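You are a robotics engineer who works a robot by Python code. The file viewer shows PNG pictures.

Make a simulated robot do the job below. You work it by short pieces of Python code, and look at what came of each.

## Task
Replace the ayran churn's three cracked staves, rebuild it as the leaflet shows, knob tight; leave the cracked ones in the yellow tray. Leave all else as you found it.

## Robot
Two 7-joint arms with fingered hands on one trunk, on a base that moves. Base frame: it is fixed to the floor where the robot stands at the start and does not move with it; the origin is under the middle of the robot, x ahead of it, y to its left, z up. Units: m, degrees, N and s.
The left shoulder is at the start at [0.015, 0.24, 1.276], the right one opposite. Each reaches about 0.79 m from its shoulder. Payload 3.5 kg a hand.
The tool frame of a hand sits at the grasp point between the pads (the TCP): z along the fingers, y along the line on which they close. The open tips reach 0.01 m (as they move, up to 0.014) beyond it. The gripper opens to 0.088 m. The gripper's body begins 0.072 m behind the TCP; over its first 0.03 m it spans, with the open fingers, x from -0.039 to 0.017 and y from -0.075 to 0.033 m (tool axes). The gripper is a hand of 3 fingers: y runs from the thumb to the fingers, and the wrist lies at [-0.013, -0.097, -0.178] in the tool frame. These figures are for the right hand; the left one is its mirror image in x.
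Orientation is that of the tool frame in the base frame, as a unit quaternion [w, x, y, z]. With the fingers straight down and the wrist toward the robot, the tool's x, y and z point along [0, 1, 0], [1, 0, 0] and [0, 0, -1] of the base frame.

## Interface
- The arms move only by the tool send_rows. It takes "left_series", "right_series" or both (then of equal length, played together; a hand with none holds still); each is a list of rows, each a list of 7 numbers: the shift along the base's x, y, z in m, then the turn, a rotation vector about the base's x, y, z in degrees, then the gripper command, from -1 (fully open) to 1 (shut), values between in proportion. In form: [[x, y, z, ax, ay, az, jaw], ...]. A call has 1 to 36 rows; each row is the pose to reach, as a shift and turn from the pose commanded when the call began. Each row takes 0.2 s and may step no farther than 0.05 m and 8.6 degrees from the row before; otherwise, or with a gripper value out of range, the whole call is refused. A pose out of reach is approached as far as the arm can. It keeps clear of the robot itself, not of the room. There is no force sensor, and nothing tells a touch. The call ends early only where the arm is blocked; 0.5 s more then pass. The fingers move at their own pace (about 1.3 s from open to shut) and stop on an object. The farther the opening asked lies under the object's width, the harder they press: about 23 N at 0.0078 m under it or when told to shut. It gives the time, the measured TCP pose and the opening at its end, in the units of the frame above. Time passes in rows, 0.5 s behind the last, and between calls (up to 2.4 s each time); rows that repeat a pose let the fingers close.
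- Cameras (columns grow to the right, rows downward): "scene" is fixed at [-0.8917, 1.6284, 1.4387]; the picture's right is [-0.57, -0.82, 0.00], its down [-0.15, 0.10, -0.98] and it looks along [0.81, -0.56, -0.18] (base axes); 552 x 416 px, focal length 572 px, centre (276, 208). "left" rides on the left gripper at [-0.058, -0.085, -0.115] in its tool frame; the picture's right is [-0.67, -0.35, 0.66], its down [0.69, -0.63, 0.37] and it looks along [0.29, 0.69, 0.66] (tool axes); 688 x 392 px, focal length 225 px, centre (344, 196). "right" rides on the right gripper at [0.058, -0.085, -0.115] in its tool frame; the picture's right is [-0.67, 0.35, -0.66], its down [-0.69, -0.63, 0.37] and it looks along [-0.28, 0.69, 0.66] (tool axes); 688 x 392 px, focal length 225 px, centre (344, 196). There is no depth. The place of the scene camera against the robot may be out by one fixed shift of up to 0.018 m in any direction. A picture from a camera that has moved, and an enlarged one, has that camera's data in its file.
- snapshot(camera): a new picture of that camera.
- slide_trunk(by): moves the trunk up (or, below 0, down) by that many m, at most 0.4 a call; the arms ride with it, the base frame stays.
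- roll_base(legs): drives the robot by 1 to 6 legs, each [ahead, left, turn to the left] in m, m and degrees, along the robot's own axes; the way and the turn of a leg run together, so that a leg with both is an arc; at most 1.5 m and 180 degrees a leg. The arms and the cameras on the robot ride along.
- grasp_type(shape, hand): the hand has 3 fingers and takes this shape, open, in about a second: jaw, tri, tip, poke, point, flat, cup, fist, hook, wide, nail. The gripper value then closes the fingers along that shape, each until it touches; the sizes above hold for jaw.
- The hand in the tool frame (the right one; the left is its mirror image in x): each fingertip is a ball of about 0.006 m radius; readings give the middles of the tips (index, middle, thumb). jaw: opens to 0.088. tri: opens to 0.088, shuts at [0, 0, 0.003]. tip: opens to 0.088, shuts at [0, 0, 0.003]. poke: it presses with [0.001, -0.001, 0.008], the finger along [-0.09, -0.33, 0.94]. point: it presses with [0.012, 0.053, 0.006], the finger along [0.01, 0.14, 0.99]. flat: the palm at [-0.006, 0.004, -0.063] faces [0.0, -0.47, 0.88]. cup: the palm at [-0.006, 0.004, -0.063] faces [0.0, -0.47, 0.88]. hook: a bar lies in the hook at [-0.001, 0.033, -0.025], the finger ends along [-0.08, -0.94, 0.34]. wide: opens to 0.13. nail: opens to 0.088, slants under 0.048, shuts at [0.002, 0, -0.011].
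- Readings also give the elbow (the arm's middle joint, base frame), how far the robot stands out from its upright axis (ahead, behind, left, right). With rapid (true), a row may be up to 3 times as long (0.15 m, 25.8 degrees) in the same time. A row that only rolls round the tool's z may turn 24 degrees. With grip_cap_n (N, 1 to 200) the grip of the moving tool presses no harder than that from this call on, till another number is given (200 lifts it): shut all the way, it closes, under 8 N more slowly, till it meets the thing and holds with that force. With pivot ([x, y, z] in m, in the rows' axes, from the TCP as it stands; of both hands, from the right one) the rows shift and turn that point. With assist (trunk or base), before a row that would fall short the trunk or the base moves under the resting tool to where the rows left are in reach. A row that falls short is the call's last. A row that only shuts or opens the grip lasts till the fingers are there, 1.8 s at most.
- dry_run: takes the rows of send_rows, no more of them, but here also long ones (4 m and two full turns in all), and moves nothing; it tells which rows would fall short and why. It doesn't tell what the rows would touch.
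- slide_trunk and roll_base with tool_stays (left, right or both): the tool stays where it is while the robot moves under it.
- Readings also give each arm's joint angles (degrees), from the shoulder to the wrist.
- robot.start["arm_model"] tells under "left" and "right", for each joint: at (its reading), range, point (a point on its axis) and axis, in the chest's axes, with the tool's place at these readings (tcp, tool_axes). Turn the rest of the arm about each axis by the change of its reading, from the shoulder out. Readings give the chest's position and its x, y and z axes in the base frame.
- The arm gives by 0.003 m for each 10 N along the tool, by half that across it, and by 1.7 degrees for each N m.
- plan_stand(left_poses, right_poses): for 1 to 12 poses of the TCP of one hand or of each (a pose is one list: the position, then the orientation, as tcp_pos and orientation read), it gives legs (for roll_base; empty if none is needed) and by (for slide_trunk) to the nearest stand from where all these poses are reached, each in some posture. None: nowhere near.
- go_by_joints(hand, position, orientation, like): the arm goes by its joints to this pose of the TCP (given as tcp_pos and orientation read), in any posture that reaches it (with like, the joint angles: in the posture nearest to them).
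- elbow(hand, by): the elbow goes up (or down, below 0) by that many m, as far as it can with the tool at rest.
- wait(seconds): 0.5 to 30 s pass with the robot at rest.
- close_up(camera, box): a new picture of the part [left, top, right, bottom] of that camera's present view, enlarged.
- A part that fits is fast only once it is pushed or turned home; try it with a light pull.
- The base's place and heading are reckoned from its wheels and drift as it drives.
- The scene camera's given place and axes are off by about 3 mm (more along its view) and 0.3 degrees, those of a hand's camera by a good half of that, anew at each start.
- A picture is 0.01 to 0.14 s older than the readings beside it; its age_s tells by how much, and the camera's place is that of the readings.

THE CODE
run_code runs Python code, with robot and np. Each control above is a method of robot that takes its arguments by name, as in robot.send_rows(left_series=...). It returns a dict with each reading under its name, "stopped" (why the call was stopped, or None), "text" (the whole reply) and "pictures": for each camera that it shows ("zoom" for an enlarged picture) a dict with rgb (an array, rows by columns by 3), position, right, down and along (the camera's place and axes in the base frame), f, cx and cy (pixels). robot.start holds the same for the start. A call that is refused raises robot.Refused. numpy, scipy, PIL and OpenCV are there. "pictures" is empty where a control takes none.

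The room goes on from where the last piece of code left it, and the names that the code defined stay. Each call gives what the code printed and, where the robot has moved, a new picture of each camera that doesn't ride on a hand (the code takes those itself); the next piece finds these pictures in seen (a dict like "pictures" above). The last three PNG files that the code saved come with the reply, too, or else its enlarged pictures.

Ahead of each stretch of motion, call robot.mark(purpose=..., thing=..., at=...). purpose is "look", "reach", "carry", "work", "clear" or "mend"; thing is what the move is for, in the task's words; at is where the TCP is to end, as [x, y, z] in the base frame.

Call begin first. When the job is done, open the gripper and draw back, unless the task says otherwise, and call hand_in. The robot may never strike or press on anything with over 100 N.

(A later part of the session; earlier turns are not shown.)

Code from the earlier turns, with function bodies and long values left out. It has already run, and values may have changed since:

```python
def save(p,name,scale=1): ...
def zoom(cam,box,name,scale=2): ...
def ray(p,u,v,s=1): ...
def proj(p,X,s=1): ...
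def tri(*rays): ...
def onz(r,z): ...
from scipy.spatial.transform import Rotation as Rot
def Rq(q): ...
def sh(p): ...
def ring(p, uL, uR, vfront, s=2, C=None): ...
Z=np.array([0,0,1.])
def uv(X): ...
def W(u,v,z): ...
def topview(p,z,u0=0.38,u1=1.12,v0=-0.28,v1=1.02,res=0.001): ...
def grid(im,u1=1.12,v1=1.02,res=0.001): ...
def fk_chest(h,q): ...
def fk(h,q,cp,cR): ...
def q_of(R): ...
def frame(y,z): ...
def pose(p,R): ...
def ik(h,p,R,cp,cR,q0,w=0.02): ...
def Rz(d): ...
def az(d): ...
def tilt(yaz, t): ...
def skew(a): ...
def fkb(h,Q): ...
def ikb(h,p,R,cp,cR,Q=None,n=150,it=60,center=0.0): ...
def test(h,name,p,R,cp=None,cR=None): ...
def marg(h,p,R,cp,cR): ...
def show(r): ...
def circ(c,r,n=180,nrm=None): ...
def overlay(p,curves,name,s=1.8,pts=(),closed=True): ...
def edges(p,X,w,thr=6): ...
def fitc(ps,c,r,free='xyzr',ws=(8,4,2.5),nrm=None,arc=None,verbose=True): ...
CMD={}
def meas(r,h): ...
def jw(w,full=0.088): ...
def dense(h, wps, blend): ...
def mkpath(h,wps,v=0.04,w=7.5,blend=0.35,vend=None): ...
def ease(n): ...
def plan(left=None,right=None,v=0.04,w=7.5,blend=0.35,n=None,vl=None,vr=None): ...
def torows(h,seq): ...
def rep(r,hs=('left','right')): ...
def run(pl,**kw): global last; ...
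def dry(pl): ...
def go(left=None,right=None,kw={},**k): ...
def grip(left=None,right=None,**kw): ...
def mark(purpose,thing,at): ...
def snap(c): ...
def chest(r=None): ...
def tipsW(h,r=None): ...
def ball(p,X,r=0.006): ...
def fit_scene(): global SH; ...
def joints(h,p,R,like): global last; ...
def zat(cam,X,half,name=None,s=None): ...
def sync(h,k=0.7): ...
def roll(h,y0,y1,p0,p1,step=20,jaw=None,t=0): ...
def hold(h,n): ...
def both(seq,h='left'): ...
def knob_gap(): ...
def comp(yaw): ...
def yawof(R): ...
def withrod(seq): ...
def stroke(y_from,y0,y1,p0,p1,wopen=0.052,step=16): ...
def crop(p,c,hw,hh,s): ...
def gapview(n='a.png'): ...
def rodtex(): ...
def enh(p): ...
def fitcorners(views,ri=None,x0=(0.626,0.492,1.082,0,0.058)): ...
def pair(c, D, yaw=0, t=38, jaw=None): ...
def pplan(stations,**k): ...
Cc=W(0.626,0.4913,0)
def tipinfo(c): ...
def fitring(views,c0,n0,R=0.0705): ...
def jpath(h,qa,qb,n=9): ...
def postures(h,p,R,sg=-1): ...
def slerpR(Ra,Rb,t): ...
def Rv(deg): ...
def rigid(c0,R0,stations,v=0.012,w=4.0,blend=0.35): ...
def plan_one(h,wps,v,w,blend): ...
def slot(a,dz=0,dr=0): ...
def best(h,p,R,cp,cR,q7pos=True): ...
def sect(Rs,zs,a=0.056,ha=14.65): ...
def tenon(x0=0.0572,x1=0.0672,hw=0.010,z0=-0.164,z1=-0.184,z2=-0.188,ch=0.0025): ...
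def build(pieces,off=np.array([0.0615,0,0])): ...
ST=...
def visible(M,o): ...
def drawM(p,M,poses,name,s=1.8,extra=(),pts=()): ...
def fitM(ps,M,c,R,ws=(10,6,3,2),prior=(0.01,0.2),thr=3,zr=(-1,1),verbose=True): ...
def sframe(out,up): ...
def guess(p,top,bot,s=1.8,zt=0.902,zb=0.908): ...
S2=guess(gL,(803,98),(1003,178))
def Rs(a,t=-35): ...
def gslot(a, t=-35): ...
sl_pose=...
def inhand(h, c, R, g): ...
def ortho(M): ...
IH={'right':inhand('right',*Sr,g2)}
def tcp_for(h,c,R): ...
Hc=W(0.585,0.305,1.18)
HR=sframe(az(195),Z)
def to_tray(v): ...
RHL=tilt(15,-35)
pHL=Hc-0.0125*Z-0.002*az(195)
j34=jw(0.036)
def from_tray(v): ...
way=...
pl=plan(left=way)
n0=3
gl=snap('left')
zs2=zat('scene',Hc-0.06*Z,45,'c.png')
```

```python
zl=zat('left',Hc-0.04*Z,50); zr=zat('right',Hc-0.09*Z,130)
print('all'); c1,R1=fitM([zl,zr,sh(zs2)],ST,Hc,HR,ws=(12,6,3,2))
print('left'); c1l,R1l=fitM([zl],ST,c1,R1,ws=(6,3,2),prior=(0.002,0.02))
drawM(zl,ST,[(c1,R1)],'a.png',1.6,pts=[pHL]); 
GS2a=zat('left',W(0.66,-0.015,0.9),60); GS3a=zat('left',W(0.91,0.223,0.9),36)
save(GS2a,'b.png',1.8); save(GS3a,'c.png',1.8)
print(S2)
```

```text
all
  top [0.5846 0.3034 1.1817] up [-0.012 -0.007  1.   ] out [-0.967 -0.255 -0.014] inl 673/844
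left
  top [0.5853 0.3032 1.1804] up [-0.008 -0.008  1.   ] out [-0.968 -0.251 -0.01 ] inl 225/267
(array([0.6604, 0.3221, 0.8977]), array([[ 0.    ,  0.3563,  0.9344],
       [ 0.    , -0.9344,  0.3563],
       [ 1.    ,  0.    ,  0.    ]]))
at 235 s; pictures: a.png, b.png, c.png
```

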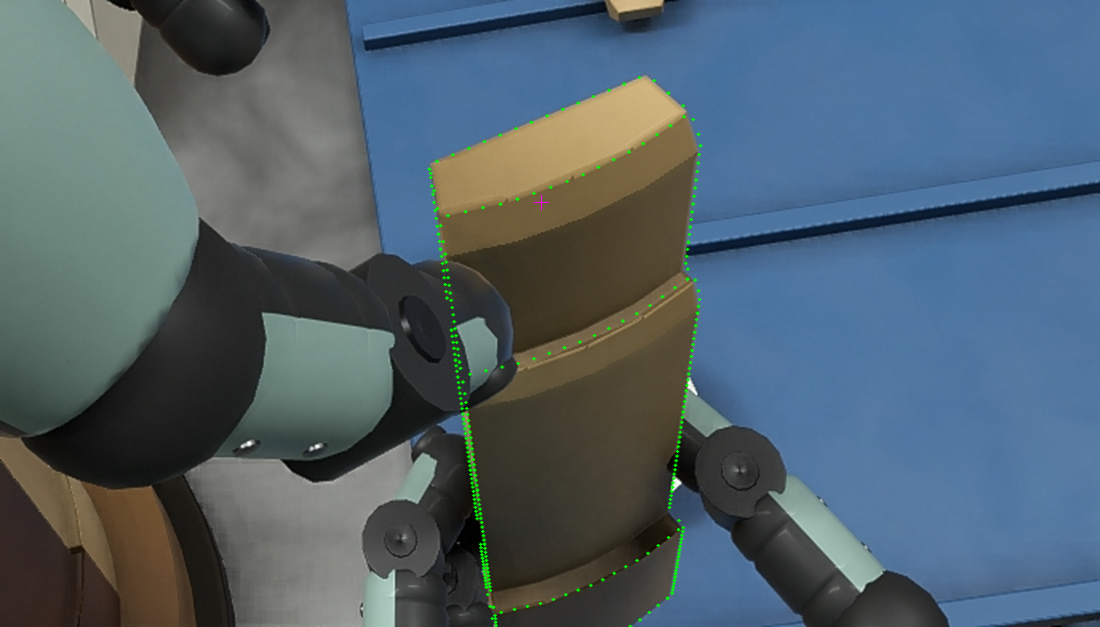

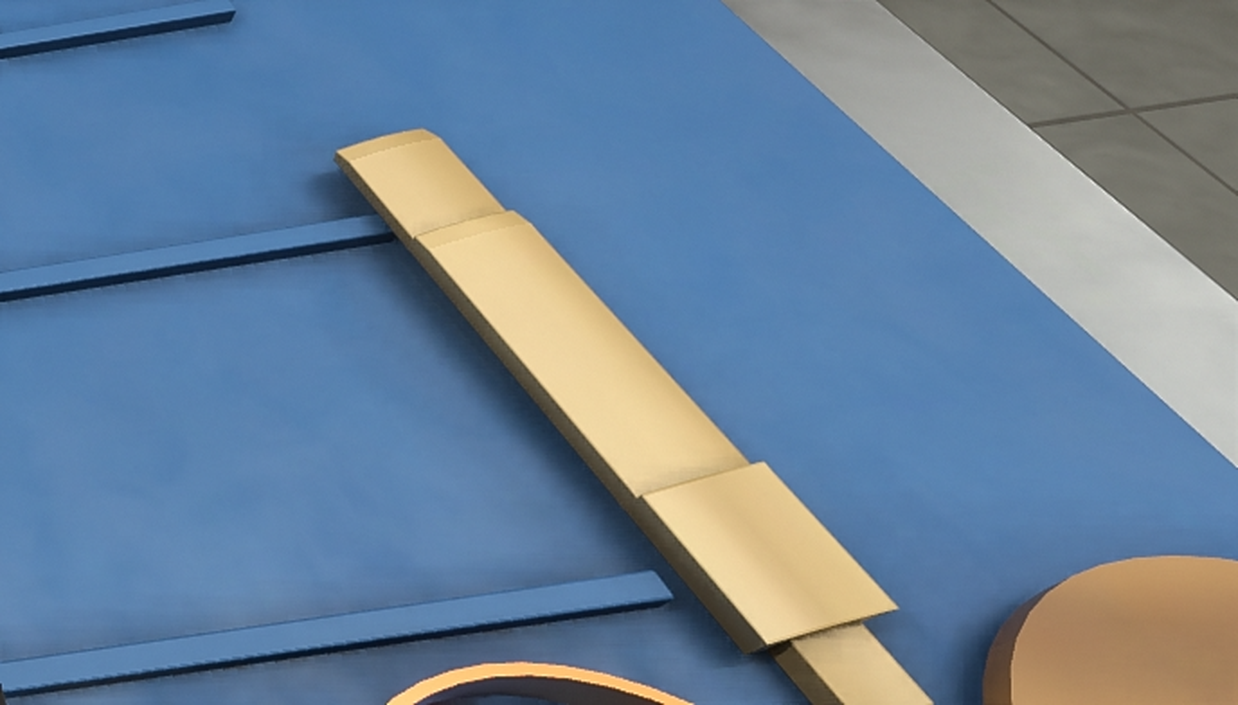

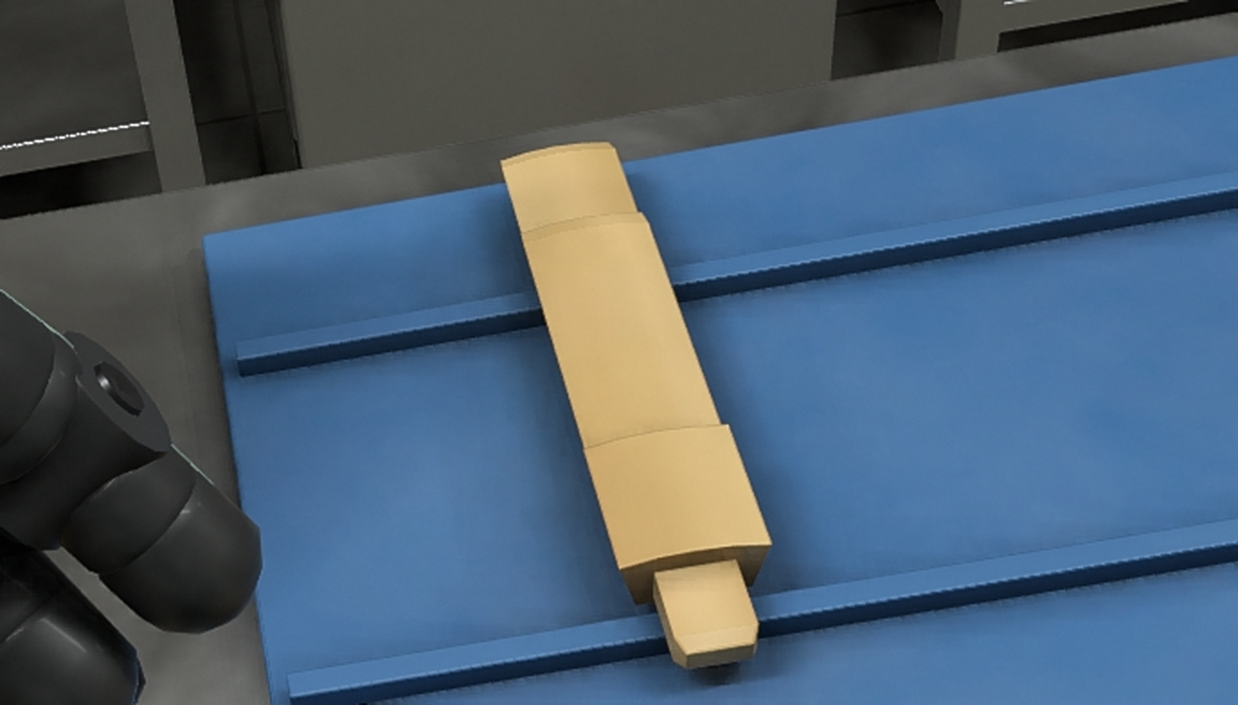

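```python
top=(c1+c1l)/2
pHL=top-0.0135*Z-0.002*az(195)
mark('reach','spare stave',pHL)
go(left=[(pHL,RHL,j34)],v=0.015)
grip(left=1.0)
zl=zat('left',Hc-0.04*Z,60); zr=zat('right',Hc-0.09*Z,130)
c2,R2=fitM([zl,zr],ST,c1,R1,ws=(10,6,3,2))
print(inhand('left',c2,R2,zl))
drawM(zl,ST,[(c2,R2)],'a.png',1.6); drawM(zr,ST,[(c2,R2)],'b.png',1.6)
```

```text
t 236.3 stopped None
  left [0.5862 0.3028 1.1679] err mm [-0.6 -1.   0.4] rot 0.2 w 0.0358 q [  70   35  -51  118   73 -108  146] el [0.44 0.66 1.22]
t 238.0 stopped None
  left [0.5863 0.3032 1.1681] err mm [-0.6 -0.7  0.6] rot 0.3 w 0.0046 q [  70   35  -51  118   73 -108  146] el [0.44 0.66 1.22]
  top [0.586  0.3041 1.1815] up [-0.001 -0.008  1.   ] out [-0.963 -0.27  -0.004] inl 334/498
(array([-0.0069,  0.0001, -0.0108]), array([[-0.0065, -0.8163, -0.5776],
       [-1.    ,  0.0094, -0.002 ],
       [ 0.0071,  0.5775, -0.8163]]))
at 238 s; pictures: scene, a.png, b.png
```

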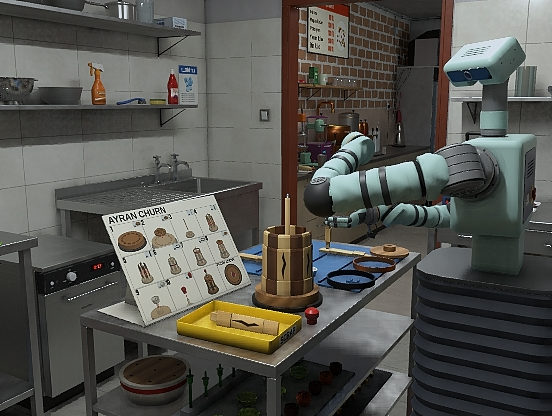

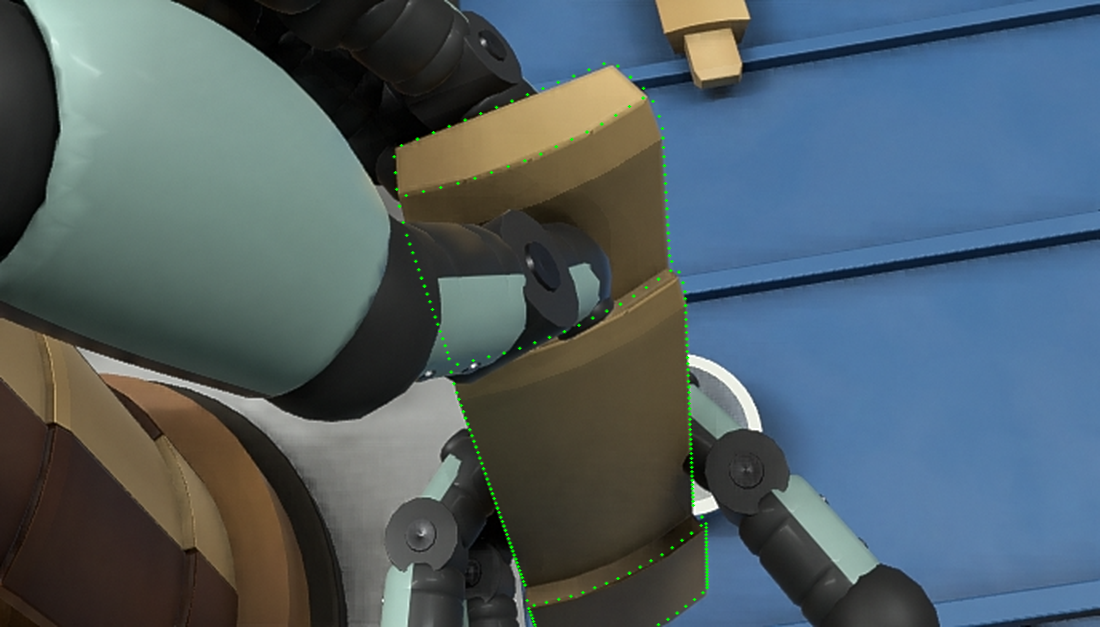

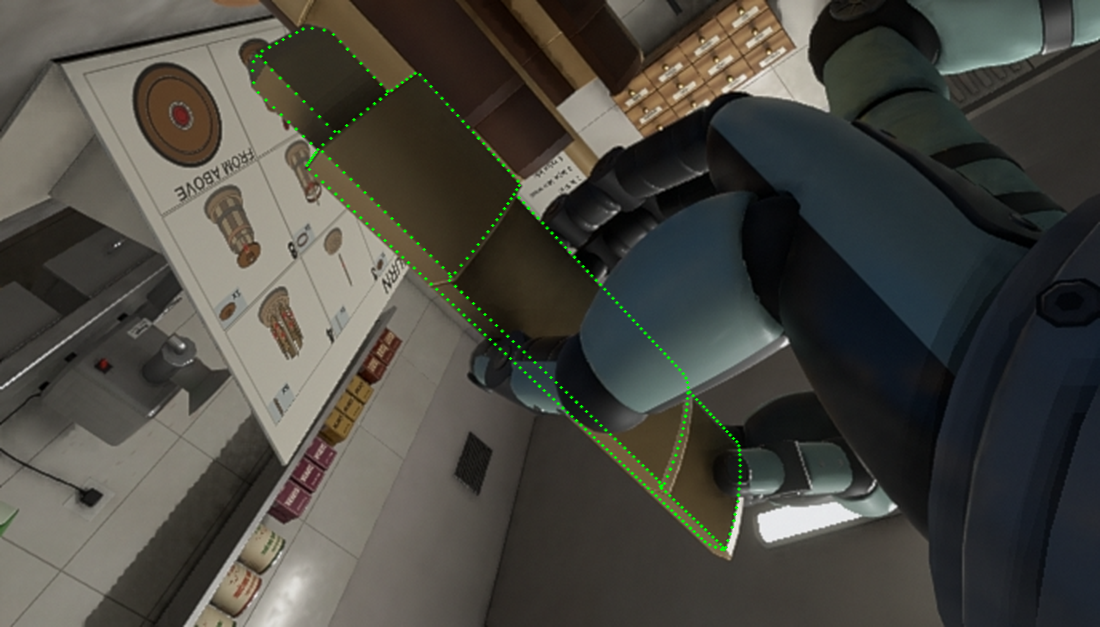

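```python
IH['left']=inhand('left',c2,R2,zl)
def stv(a,dz=0,dr=0,off=0): 
    c,R=sl_pose(a); return tcp_for('left',c+dz*Z+dr*az(a)+off,R)
pr,Rr_=CMD['right']
pRb=pr-0.05*Rr_[:,2]
pt,Rt=stv(230,0.036,0.03)
print(uv(pt))
pl=plan(left=[((pt+CMD['left'][0])/2+0.012*Z,slerpR(CMD['left'][1],Rt,0.5),None),(pt,Rt,None)],v=0.025,w=6)
r=dry(pl)
mark('clear','spare stave',pRb)
grip(right=jw(0.06))
go(right=[(pRb,Rr_,None)],v=0.025)
mark('carry','spare stave to the empty slot',pt)
run(pl)
c0,R0=sl_pose(230); c0=c0+0.036*Z+0.03*az(230)
zl=zat('left',c0-0.05*Z,70); zr=zat('right',c0-0.11*Z,110); zs=zat('scene',c0-0.1*Z,45)
c3,R3=fitM([zl,zr],ST,c0,R0,ws=(12,8,5,3,2))
print(uv(c0),inhand('left',c3,R3,zl))
drawM(zl,ST,[(c3,R3)],'a.png',1.6); drawM(zr,ST,[(c3,R3)],'b.png',1.6); drawM(sh(zs),ST,[(c3,R3)],'c.png',2)
```

```text
[0.5675 0.4207 1.1065]
dry 7 every row is in reach
left fingertips at the last pose, as now bent (base frame): [[0.336, 0.633, 1.107], [0.325, 0.637, 1.099], [0.327, 0.615, 1.105]]
t 240.2 stopped None
  right [0.5857 0.3048 1.0828] err mm [-0.2 -1.6 -0.7] rot 0.3 w 0.0612 q [ 26  40 -46 119   9 -16 -48] el [ 0.28 -0.08  1.06]
t 241.1 stopped None
  right [0.5378 0.2904 1.0816] err mm [-0.1 -2.5 -0.3] rot 0.4 w 0.0612 q [ 18  43 -44 128   7 -18 -49] el [ 0.24 -0.09  1.06]
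t 243.0 stopped None
  left [0.5672 0.4216 1.1071] err mm [-0.3  0.8  0.6] rot 0.2 w 0.0025 q [  36   14  -31  130   65 -164  171] el [0.35 0.61 1.04]
  top [0.5695 0.4202 1.1184] up [0.067 0.008 0.998] out [-0.632 -0.774  0.049] inl 424/476
[0.5672 0.4212 1.1193] (array([-0.0079,  0.001 , -0.0095]), array([[-0.0469, -0.7879, -0.614 ],
       [-0.9986,  0.023 ,  0.0468],
       [-0.0228,  0.6153, -0.788 ]]))
at 243 s; pictures: scene, a.png, b.png, c.png
```

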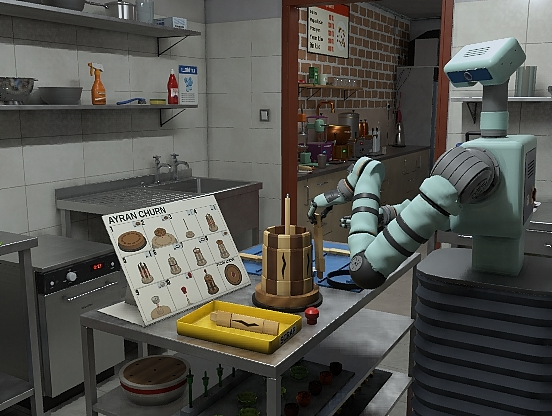

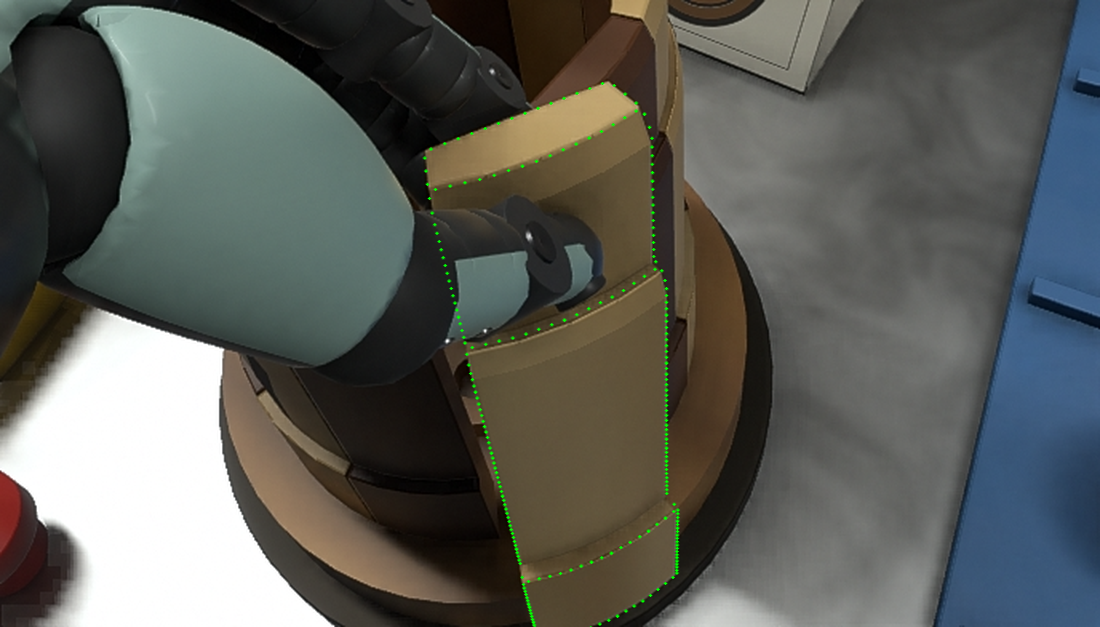

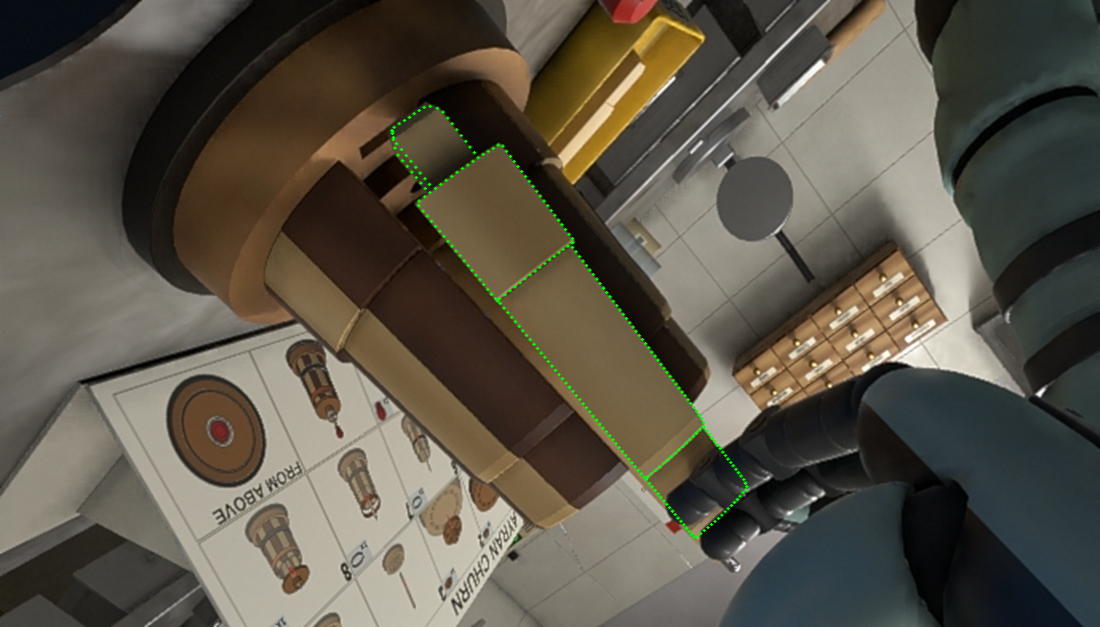

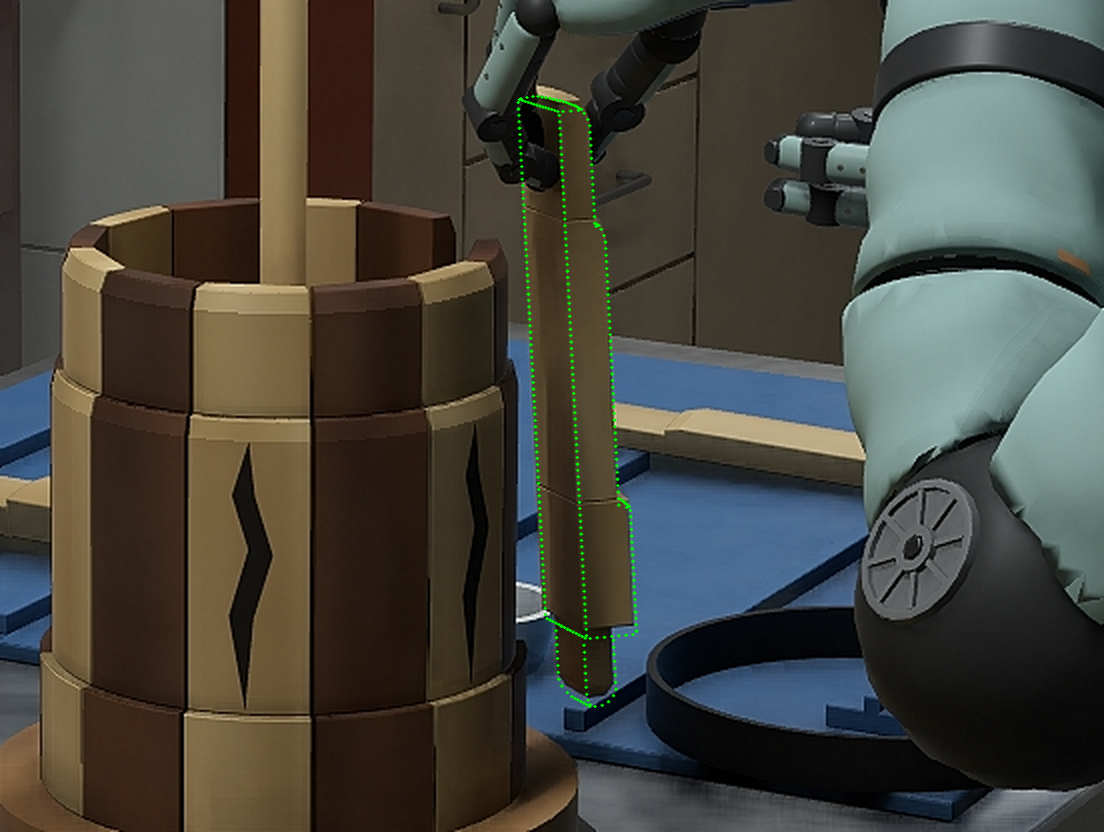

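```python
print(ST['p'][ST['p'][:,2]<-0.17].min(0),ST['p'][ST['p'][:,2]<-0.17].max(0))
print(robot.start['arm_model']['left']['joints'][6] if 'joints' in robot.start['arm_model']['left'] else robot.start['arm_model']['left'])
def slotrect(a,z=0.918,r0=0.0565,r1=0.0675,hw=0.0105,C=None):
    C=Cc if C is None else C
    return np.array([C+r*az(a)+s*hw*az(a+90)+z*Z for r,s in((r0,-1),(r1,-1),(r1,1),(r0,1))])
zr2=zat('right',Cc+0.06*az(230)+0.93*Z,35)
overlay(zr2,[slotrect(230),circ(Cc+0.918*Z,0.09)],'a.png',1.8)
zl2=zat('left',Cc+1.0*Z,110)
N={}
for a in (200,260):
    N[a]=fitM([zl2,zr],ST,*sl_pose(a),ws=(5,3,2),prior=(0.003,0.02),zr=(-0.166,1))
    print(a,'dev mm',(uv(N[a][0]-sl_pose(a)[0])*1000).round(1))
drawM(zl2,ST,[N[200],N[260]],'b.png',1.8); drawM(zr,ST,[N[200],N[260]],'c.png',1.8)
```

```text
[-0.0043 -0.01   -0.188 ] [ 0.0057  0.01   -0.1718]
{'at': [-11.08, 96.63, 57.95, 109.36, 138.42, -117.5, 62.35], 'range': [[-66.0, 170.0], [-23.0, 147.0], [-147.0, 147.0], [2.0, 144.0], [-164.0, 164.0], [-164.0, 164.0], [-172.0, 172.0]], 'point': [[0.0382, 0.1706, 0.0015], [0.0344, 0.2378, 0.002], [0.0312, 0.3275, 0.0129], [0.0433, 0.5347, 0.0594], [0.1086, 0.5255, 0.129], [0.2356, 0.4497, 0.2552], [0.2702, 0.4498, 0.2124]], 'axis': [[0.0005, -0.9548, -0.2974], [0.9816, 0.0572, -0.1821], [0.0354, -0.9921, -0.1206], [0.7325, 0.1079, -0.6722], [-0.6532, 0.3897, -0.6492], [-0.9114, -0.4006, -0.0939], [-0.6279, -0.0024, 0.7783]], 'slides': [False, False, False, False, False, False, False], 'tcp': [0.3383, 0.4376, 0.0807], 'tool_axes': [[0.001, 1.0, 0.0038], [0.9995, -0.0011, 0.0331], [0.0331, 0.0038, -0.9994]]}
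  top [0.5653 0.4687 1.0808] up [ 0.001 -0.014  1.   ] out [-0.896 -0.444 -0.006] inl 254/360
200 dev mm [-2.9 -1.5 -2.5]
  top [0.6105 0.4287 1.0807] up [-0.017 -0.024  1.   ] out [-0.209 -0.978 -0.027] inl 383/495
260 dev mm [-4.8 -2.  -2.6]
at 243 s; pictures: a.png, b.png, c.png
```

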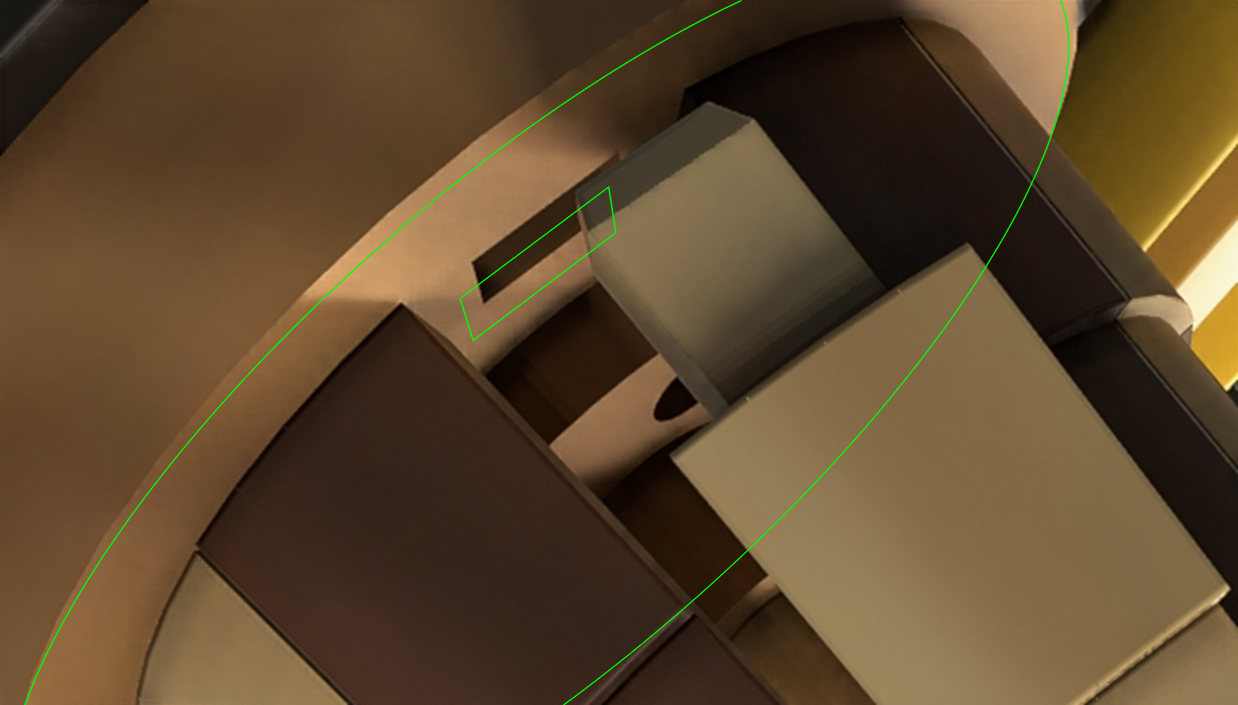

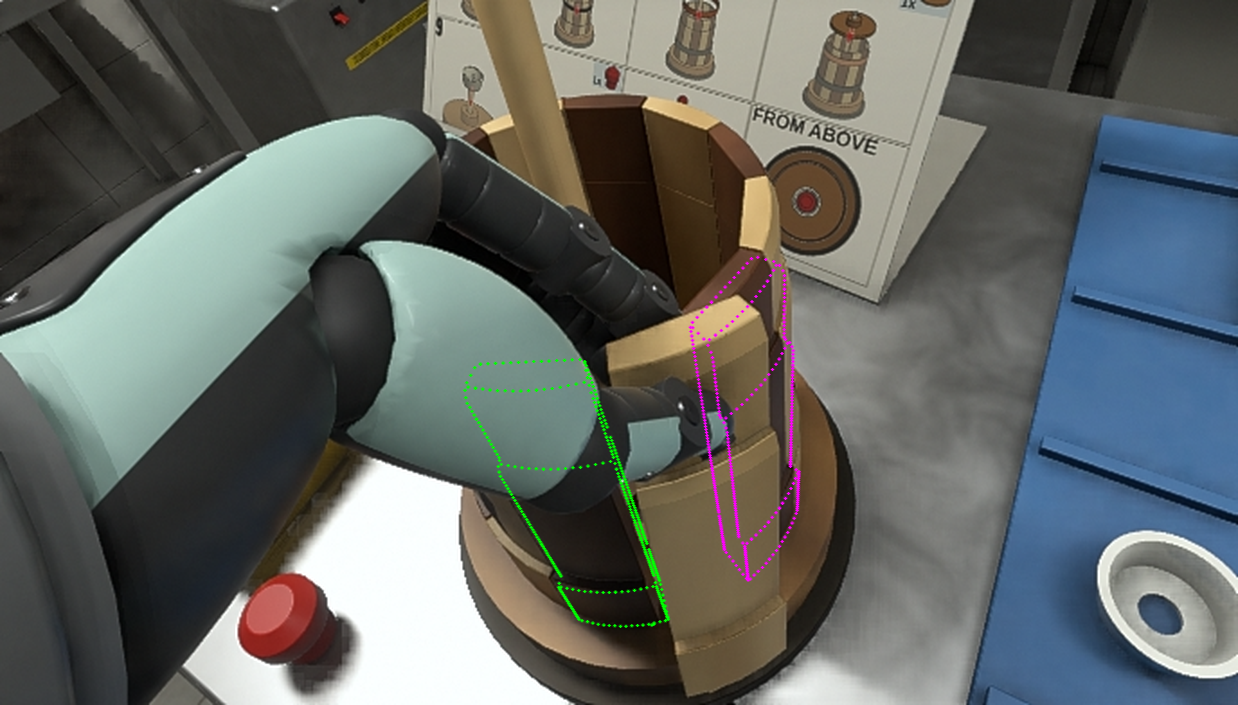

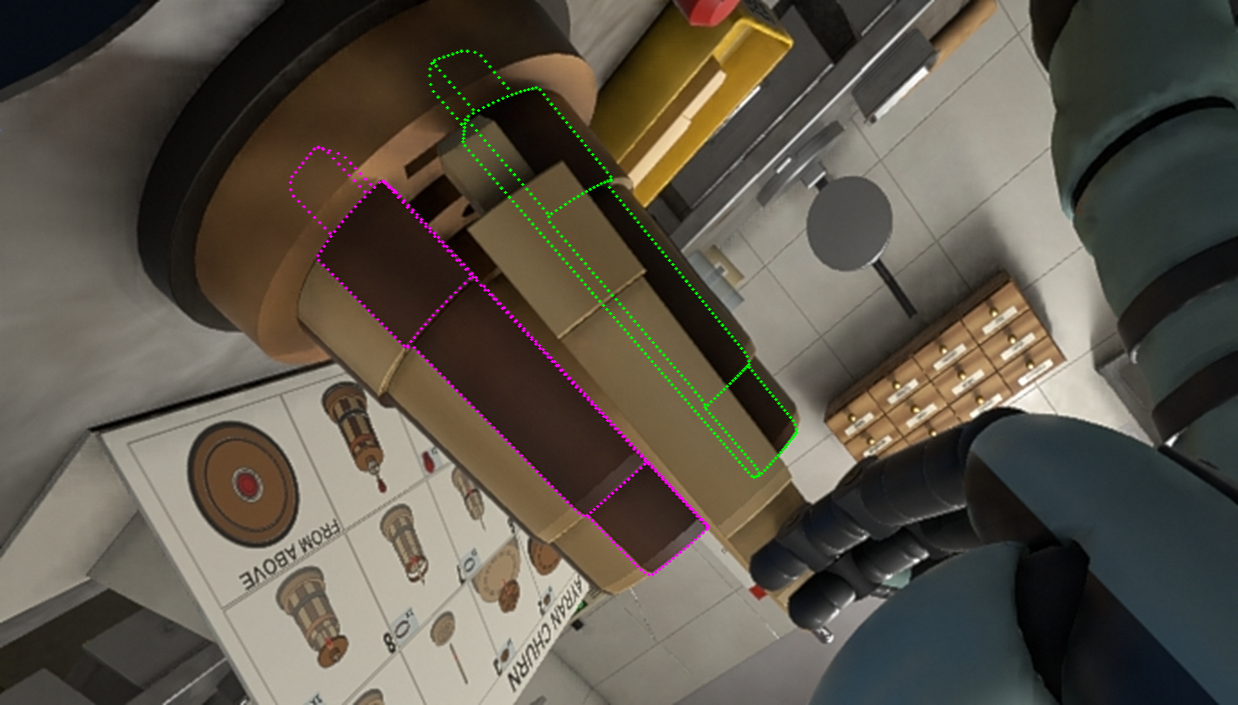

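```python
OFF=W(-0.0025,0.0014,-0.0025)
def moveto(c,R,ct,Rt,h='left'):
    p,Rh=CMD[h]; D=Rt@R.T; return ct+D@(p-c),D@Rh
def tgt(a,dz=0,dr=0,off=None):
    c,R=sl_pose(a); return c+(OFF if off is None else off)+dz*Z+dr*az(a),R
p1,R1_=moveto(c3,R3,*tgt(230,0.033,0.022))
p2,R2_=moveto(c3,R3,*tgt(230,0.031,0.008))
print(uv(p2),uv(R2_[:,1]),uv(R2_[:,2]))
pl=plan(left=[(p1,R2_,None),(p2,R2_,None)],v=0.008,w=2.5)
r=dry(pl)
```

```text
[0.5777 0.4401 1.0998] [0.6578 0.7517 0.0477] [ 0.4867 -0.3759 -0.7885]
dry 5 every row is in reach
left fingertips at the last pose, as now bent (base frame): [[0.336, 0.653, 1.101], [0.325, 0.657, 1.093], [0.328, 0.638, 1.098]]
at 243 s; pictures: scene
```

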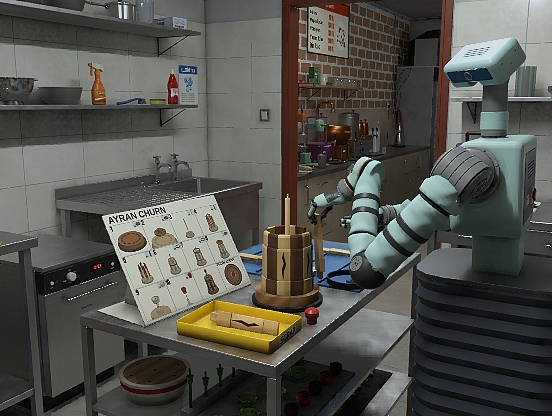

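```python
mark('carry','spare stave into the empty slot',p2)
run(pl)
def look(a,c0,R0,nb=True,show=True):
    global zl,zr,zr2
    zl=zat('left',c0-0.06*Z,95); zr=zat('right',c0-0.11*Z,110); zr2=zat('right',Cc+0.06*az(a)+0.93*Z,35)
    c,R=fitM([zl,zr],ST,c0,R0,ws=(8,5,3,2))
    foot=c-0.165*R[:,2]
    out=[(c,R)]
    if nb:
        fs=[];ts=[]
        for b in (a-30,a+30):
            cb,Rb=fitM([zl,zr],ST,*tgt(b),ws=(5,3,2),prior=(0.003,0.02),zr=(-0.166,1),verbose=False); out.append((cb,Rb))
            fs.append(cb-0.165*Rb[:,2]-(sl_pose(b)[0]-0.165*Z)); ts.append(cb-sl_pose(b)[0])
            print('  nb',b,'foot dev',(uv(fs[-1])*1000).round(1),'top dev',(uv(ts[-1])*1000).round(1))
        off=np.mean(fs,0)
    else: off=OFF
    B=sl_pose(a)[1]
    print('  foot (rad,tan,z) mm',(B.T@(foot-(sl_pose(a)[0]-0.165*Z+off))*1000).round(1),' top',(B.T@(c-(sl_pose(a)[0]+off))*1000).round(1),'rot',np.degrees(Rot.from_matrix(B.T@R).as_rotvec()).round(1))
    if show: drawM(zl,ST,out[:1],'a.png',1.6); drawM(zr,ST,out[:1],'b.png',1.6); save(zr2,'c.png',1.6)
    return c,R,off
c4,R4,off=look(230,*tgt(230,0.031,0.008))
```

```text
t 244.3 stopped None
  left [0.5779 0.4394 1.1007] err mm [ 0.2 -0.7  0.9] rot 0.4 w 0.0025 q [  35   22  -33  131   53 -146  160] el [0.34 0.65 1.05]
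  top [0.5809 0.4401 1.1122] up [ 0.02  -0.001  1.   ] out [-0.623 -0.782  0.012] inl 386/489
  nb 200 foot dev [-2.9  2.3 -2.3] top dev [-1.7  2.5 -2.3]
  nb 260 foot dev [-1.6  2.9 -2.6] top dev [-1.9  3.1 -2.6]
  foot (rad,tan,z) mm [ 9.4 -0.9 31.3]  top [ 7.3  1.7 31.3] rot [-0.9 -0.7  1.5]
at 244 s; pictures: scene, a.png, b.png, c.png
```

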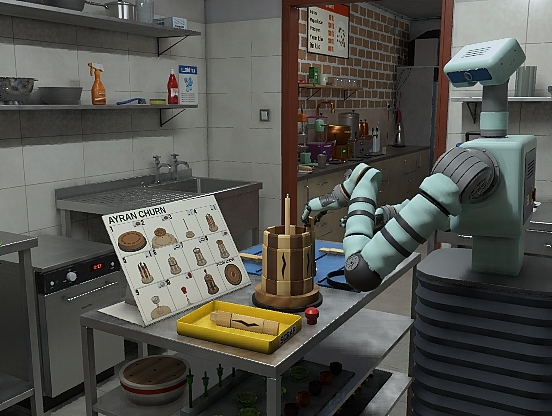

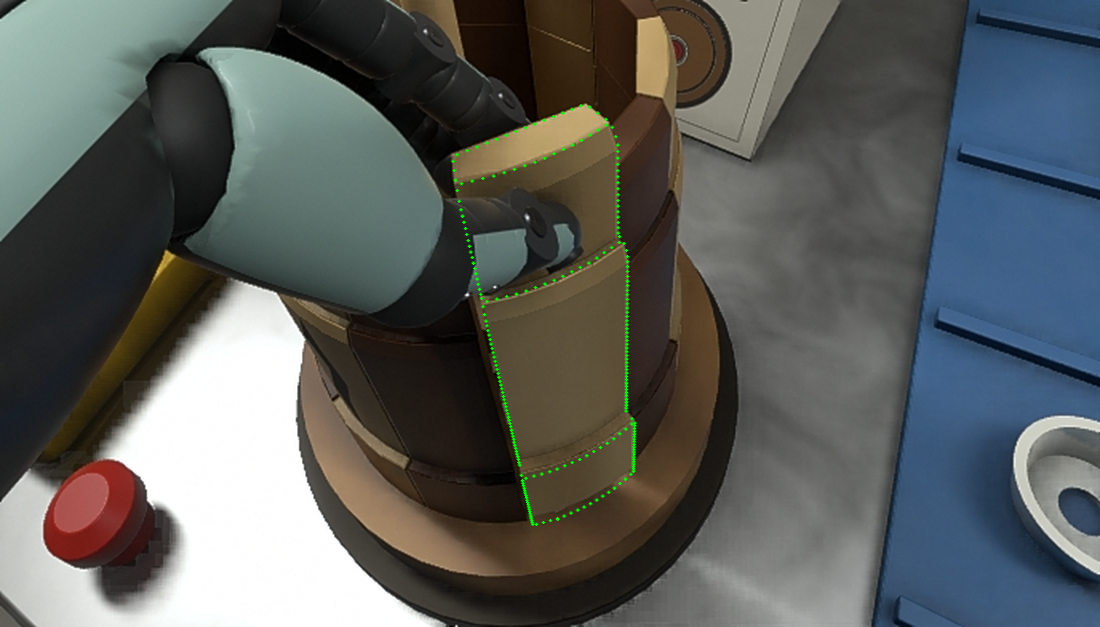

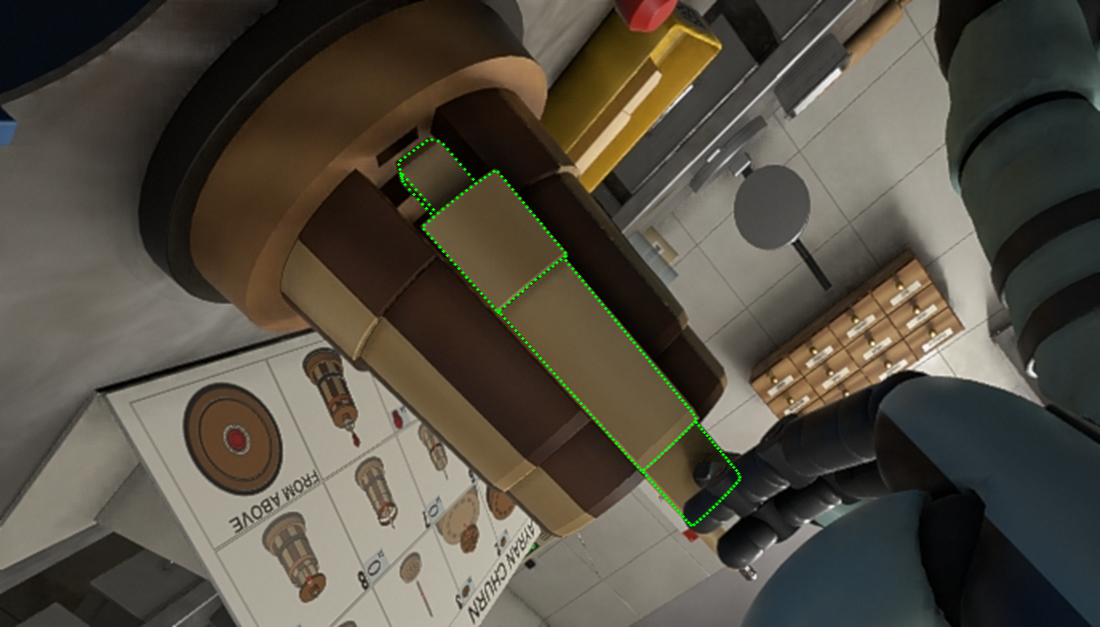

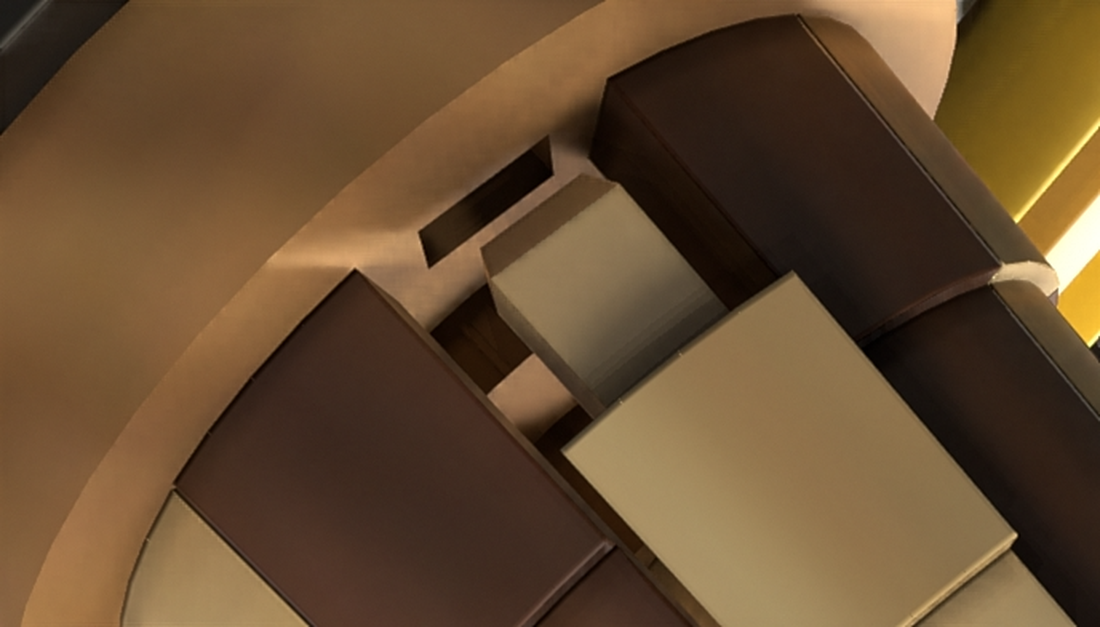

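```python
def tgt2(a,dz,drf,drt,off):
    c,R=sl_pose(a); f=c-0.165*Z+off+dz*Z+drf*az(a); t=c+off+dz*Z+drt*az(a)
    return t,sframe(az(a),t-f)
OFF=off
pa,Ra=moveto(c4,R4,*tgt2(230,0.0285,0.0,0.002,off))
pb,Rb=moveto(c4,R4,*tgt2(230,0.018,0.0,0.002,off))
mark('carry','spare stave into the empty slot',pb)
go(left=[(pa,Ra,None),(pb,Rb,None)],v=0.004,w=2,blend=0.1)
c5,R5,off5=look(230,*tgt2(230,0.018,0.0,0.002,off))
```

```text
t 245.9 stopped None
  left [0.5795 0.4457 1.091 ] err mm [-0.7  0.3  4.5] rot 0.3 w 0.0029 q [  31   22  -32  131   42 -135  149] el [0.32 0.65 1.03]
  top [0.5826 0.4453 1.1039] up [-0.016 -0.018  1.   ] out [-0.667 -0.745 -0.024] inl 379/497
  nb 200 foot dev [-2.6  3.6 -2.8] top dev [-2.6  2.7 -2.8]
  nb 260 foot dev [-2.   2.  -3.1] top dev [-2.1  2.3 -3.1]
  foot (rad,tan,z) mm [-1.6  0.  23.6]  top [ 2.3 -0.1 23.5] rot [ 0.   1.4 -1.8]
at 246 s; pictures: scene, a.png, b.png, c.png
```

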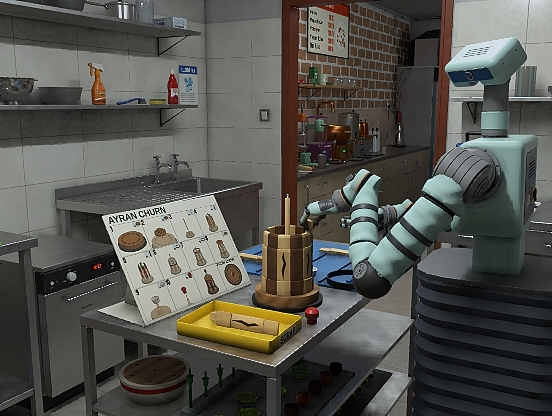

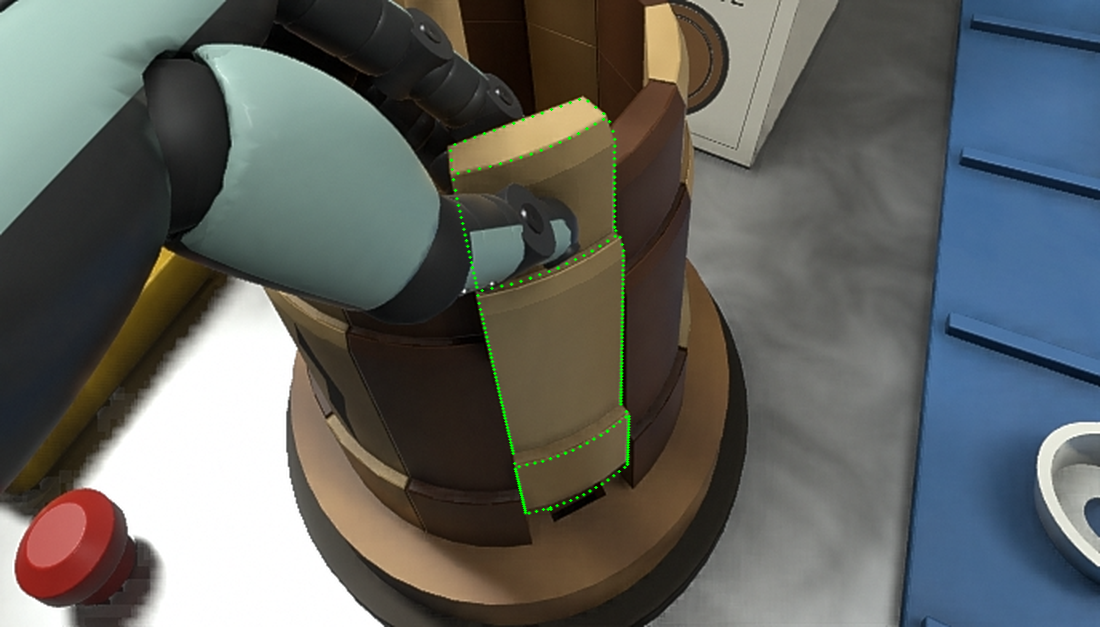

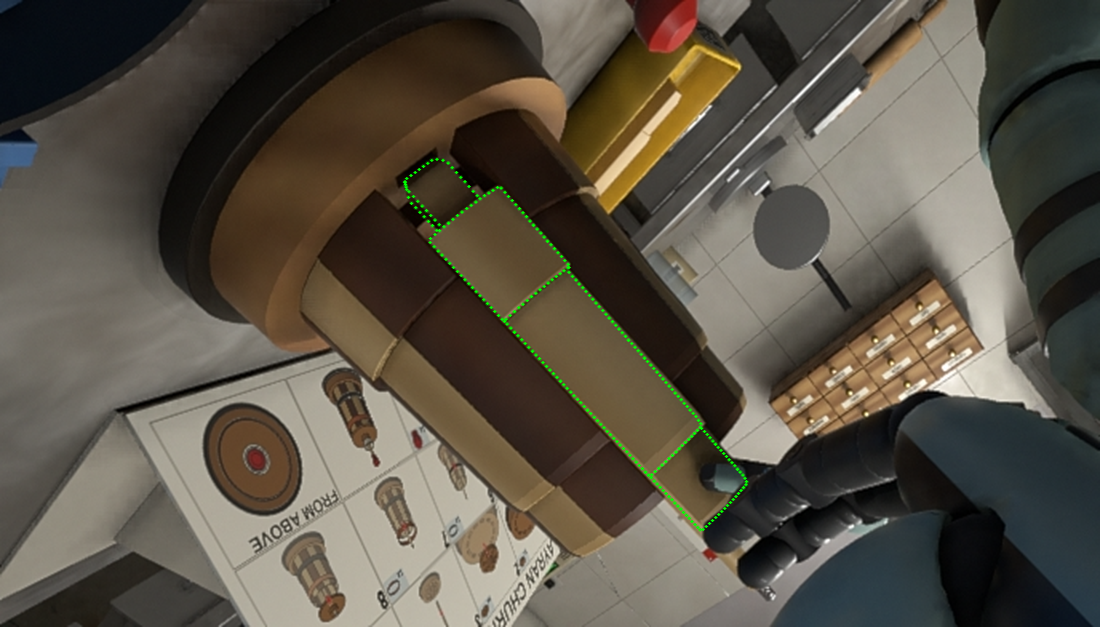

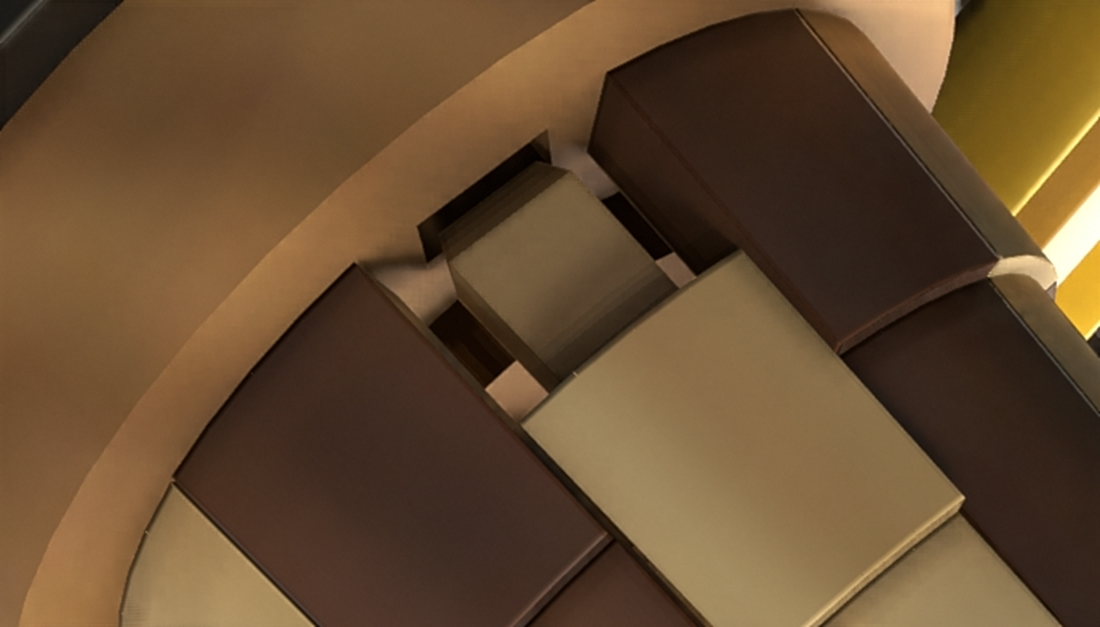

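```python
pa,Ra=moveto(c4,R4,*tgt2(230,0.0245,0.0003,0.002,off))
pb,Rb=moveto(c4,R4,*tgt2(230,0.0245,0.0028,0.0025,off))
pc,Rc_=moveto(c4,R4,*tgt2(230,0.016,0.0028,0.0025,off))
mark('carry','spare stave into the empty slot',pc)
run({'left':[(pa,Ra,1.0),((pa+pb)/2,slerpR(Ra,Rb,0.5),1.0),(pb,Rb,1.0),(pb*0.7+pc*0.3,Rb,1.0),(pb*0.35+pc*0.65,Rb,1.0),(pc,Rb,1.0)]})
c5,R5,off5=look(230,*tgt2(230,0.018,0.0,0.002,off))
```

```text
t 247.4 stopped None
  left [0.5796 0.4515 1.0777] err mm [-2.9  1.4  6.6] rot 0.7 w 0.0032 q [  29   27  -34  131   38 -126  148] el [0.32 0.68 1.04]
  top [0.5844 0.4454 1.1005] up [-0.016 -0.019  1.   ] out [-0.611 -0.791 -0.024] inl 412/525
  nb 200 foot dev [-2.8  2.6 -2.9] top dev [-2.2  2.4 -2.9]
  nb 260 foot dev [-1.8  0.9 -2.6] top dev [-1.   0.8 -2.6]
  foot (rad,tan,z) mm [-3.8  0.6 20. ]  top [ 0.2  0.6 20. ] rot [0.  1.4 2.3]
at 247 s; pictures: scene, a.png, b.png, c.png
```

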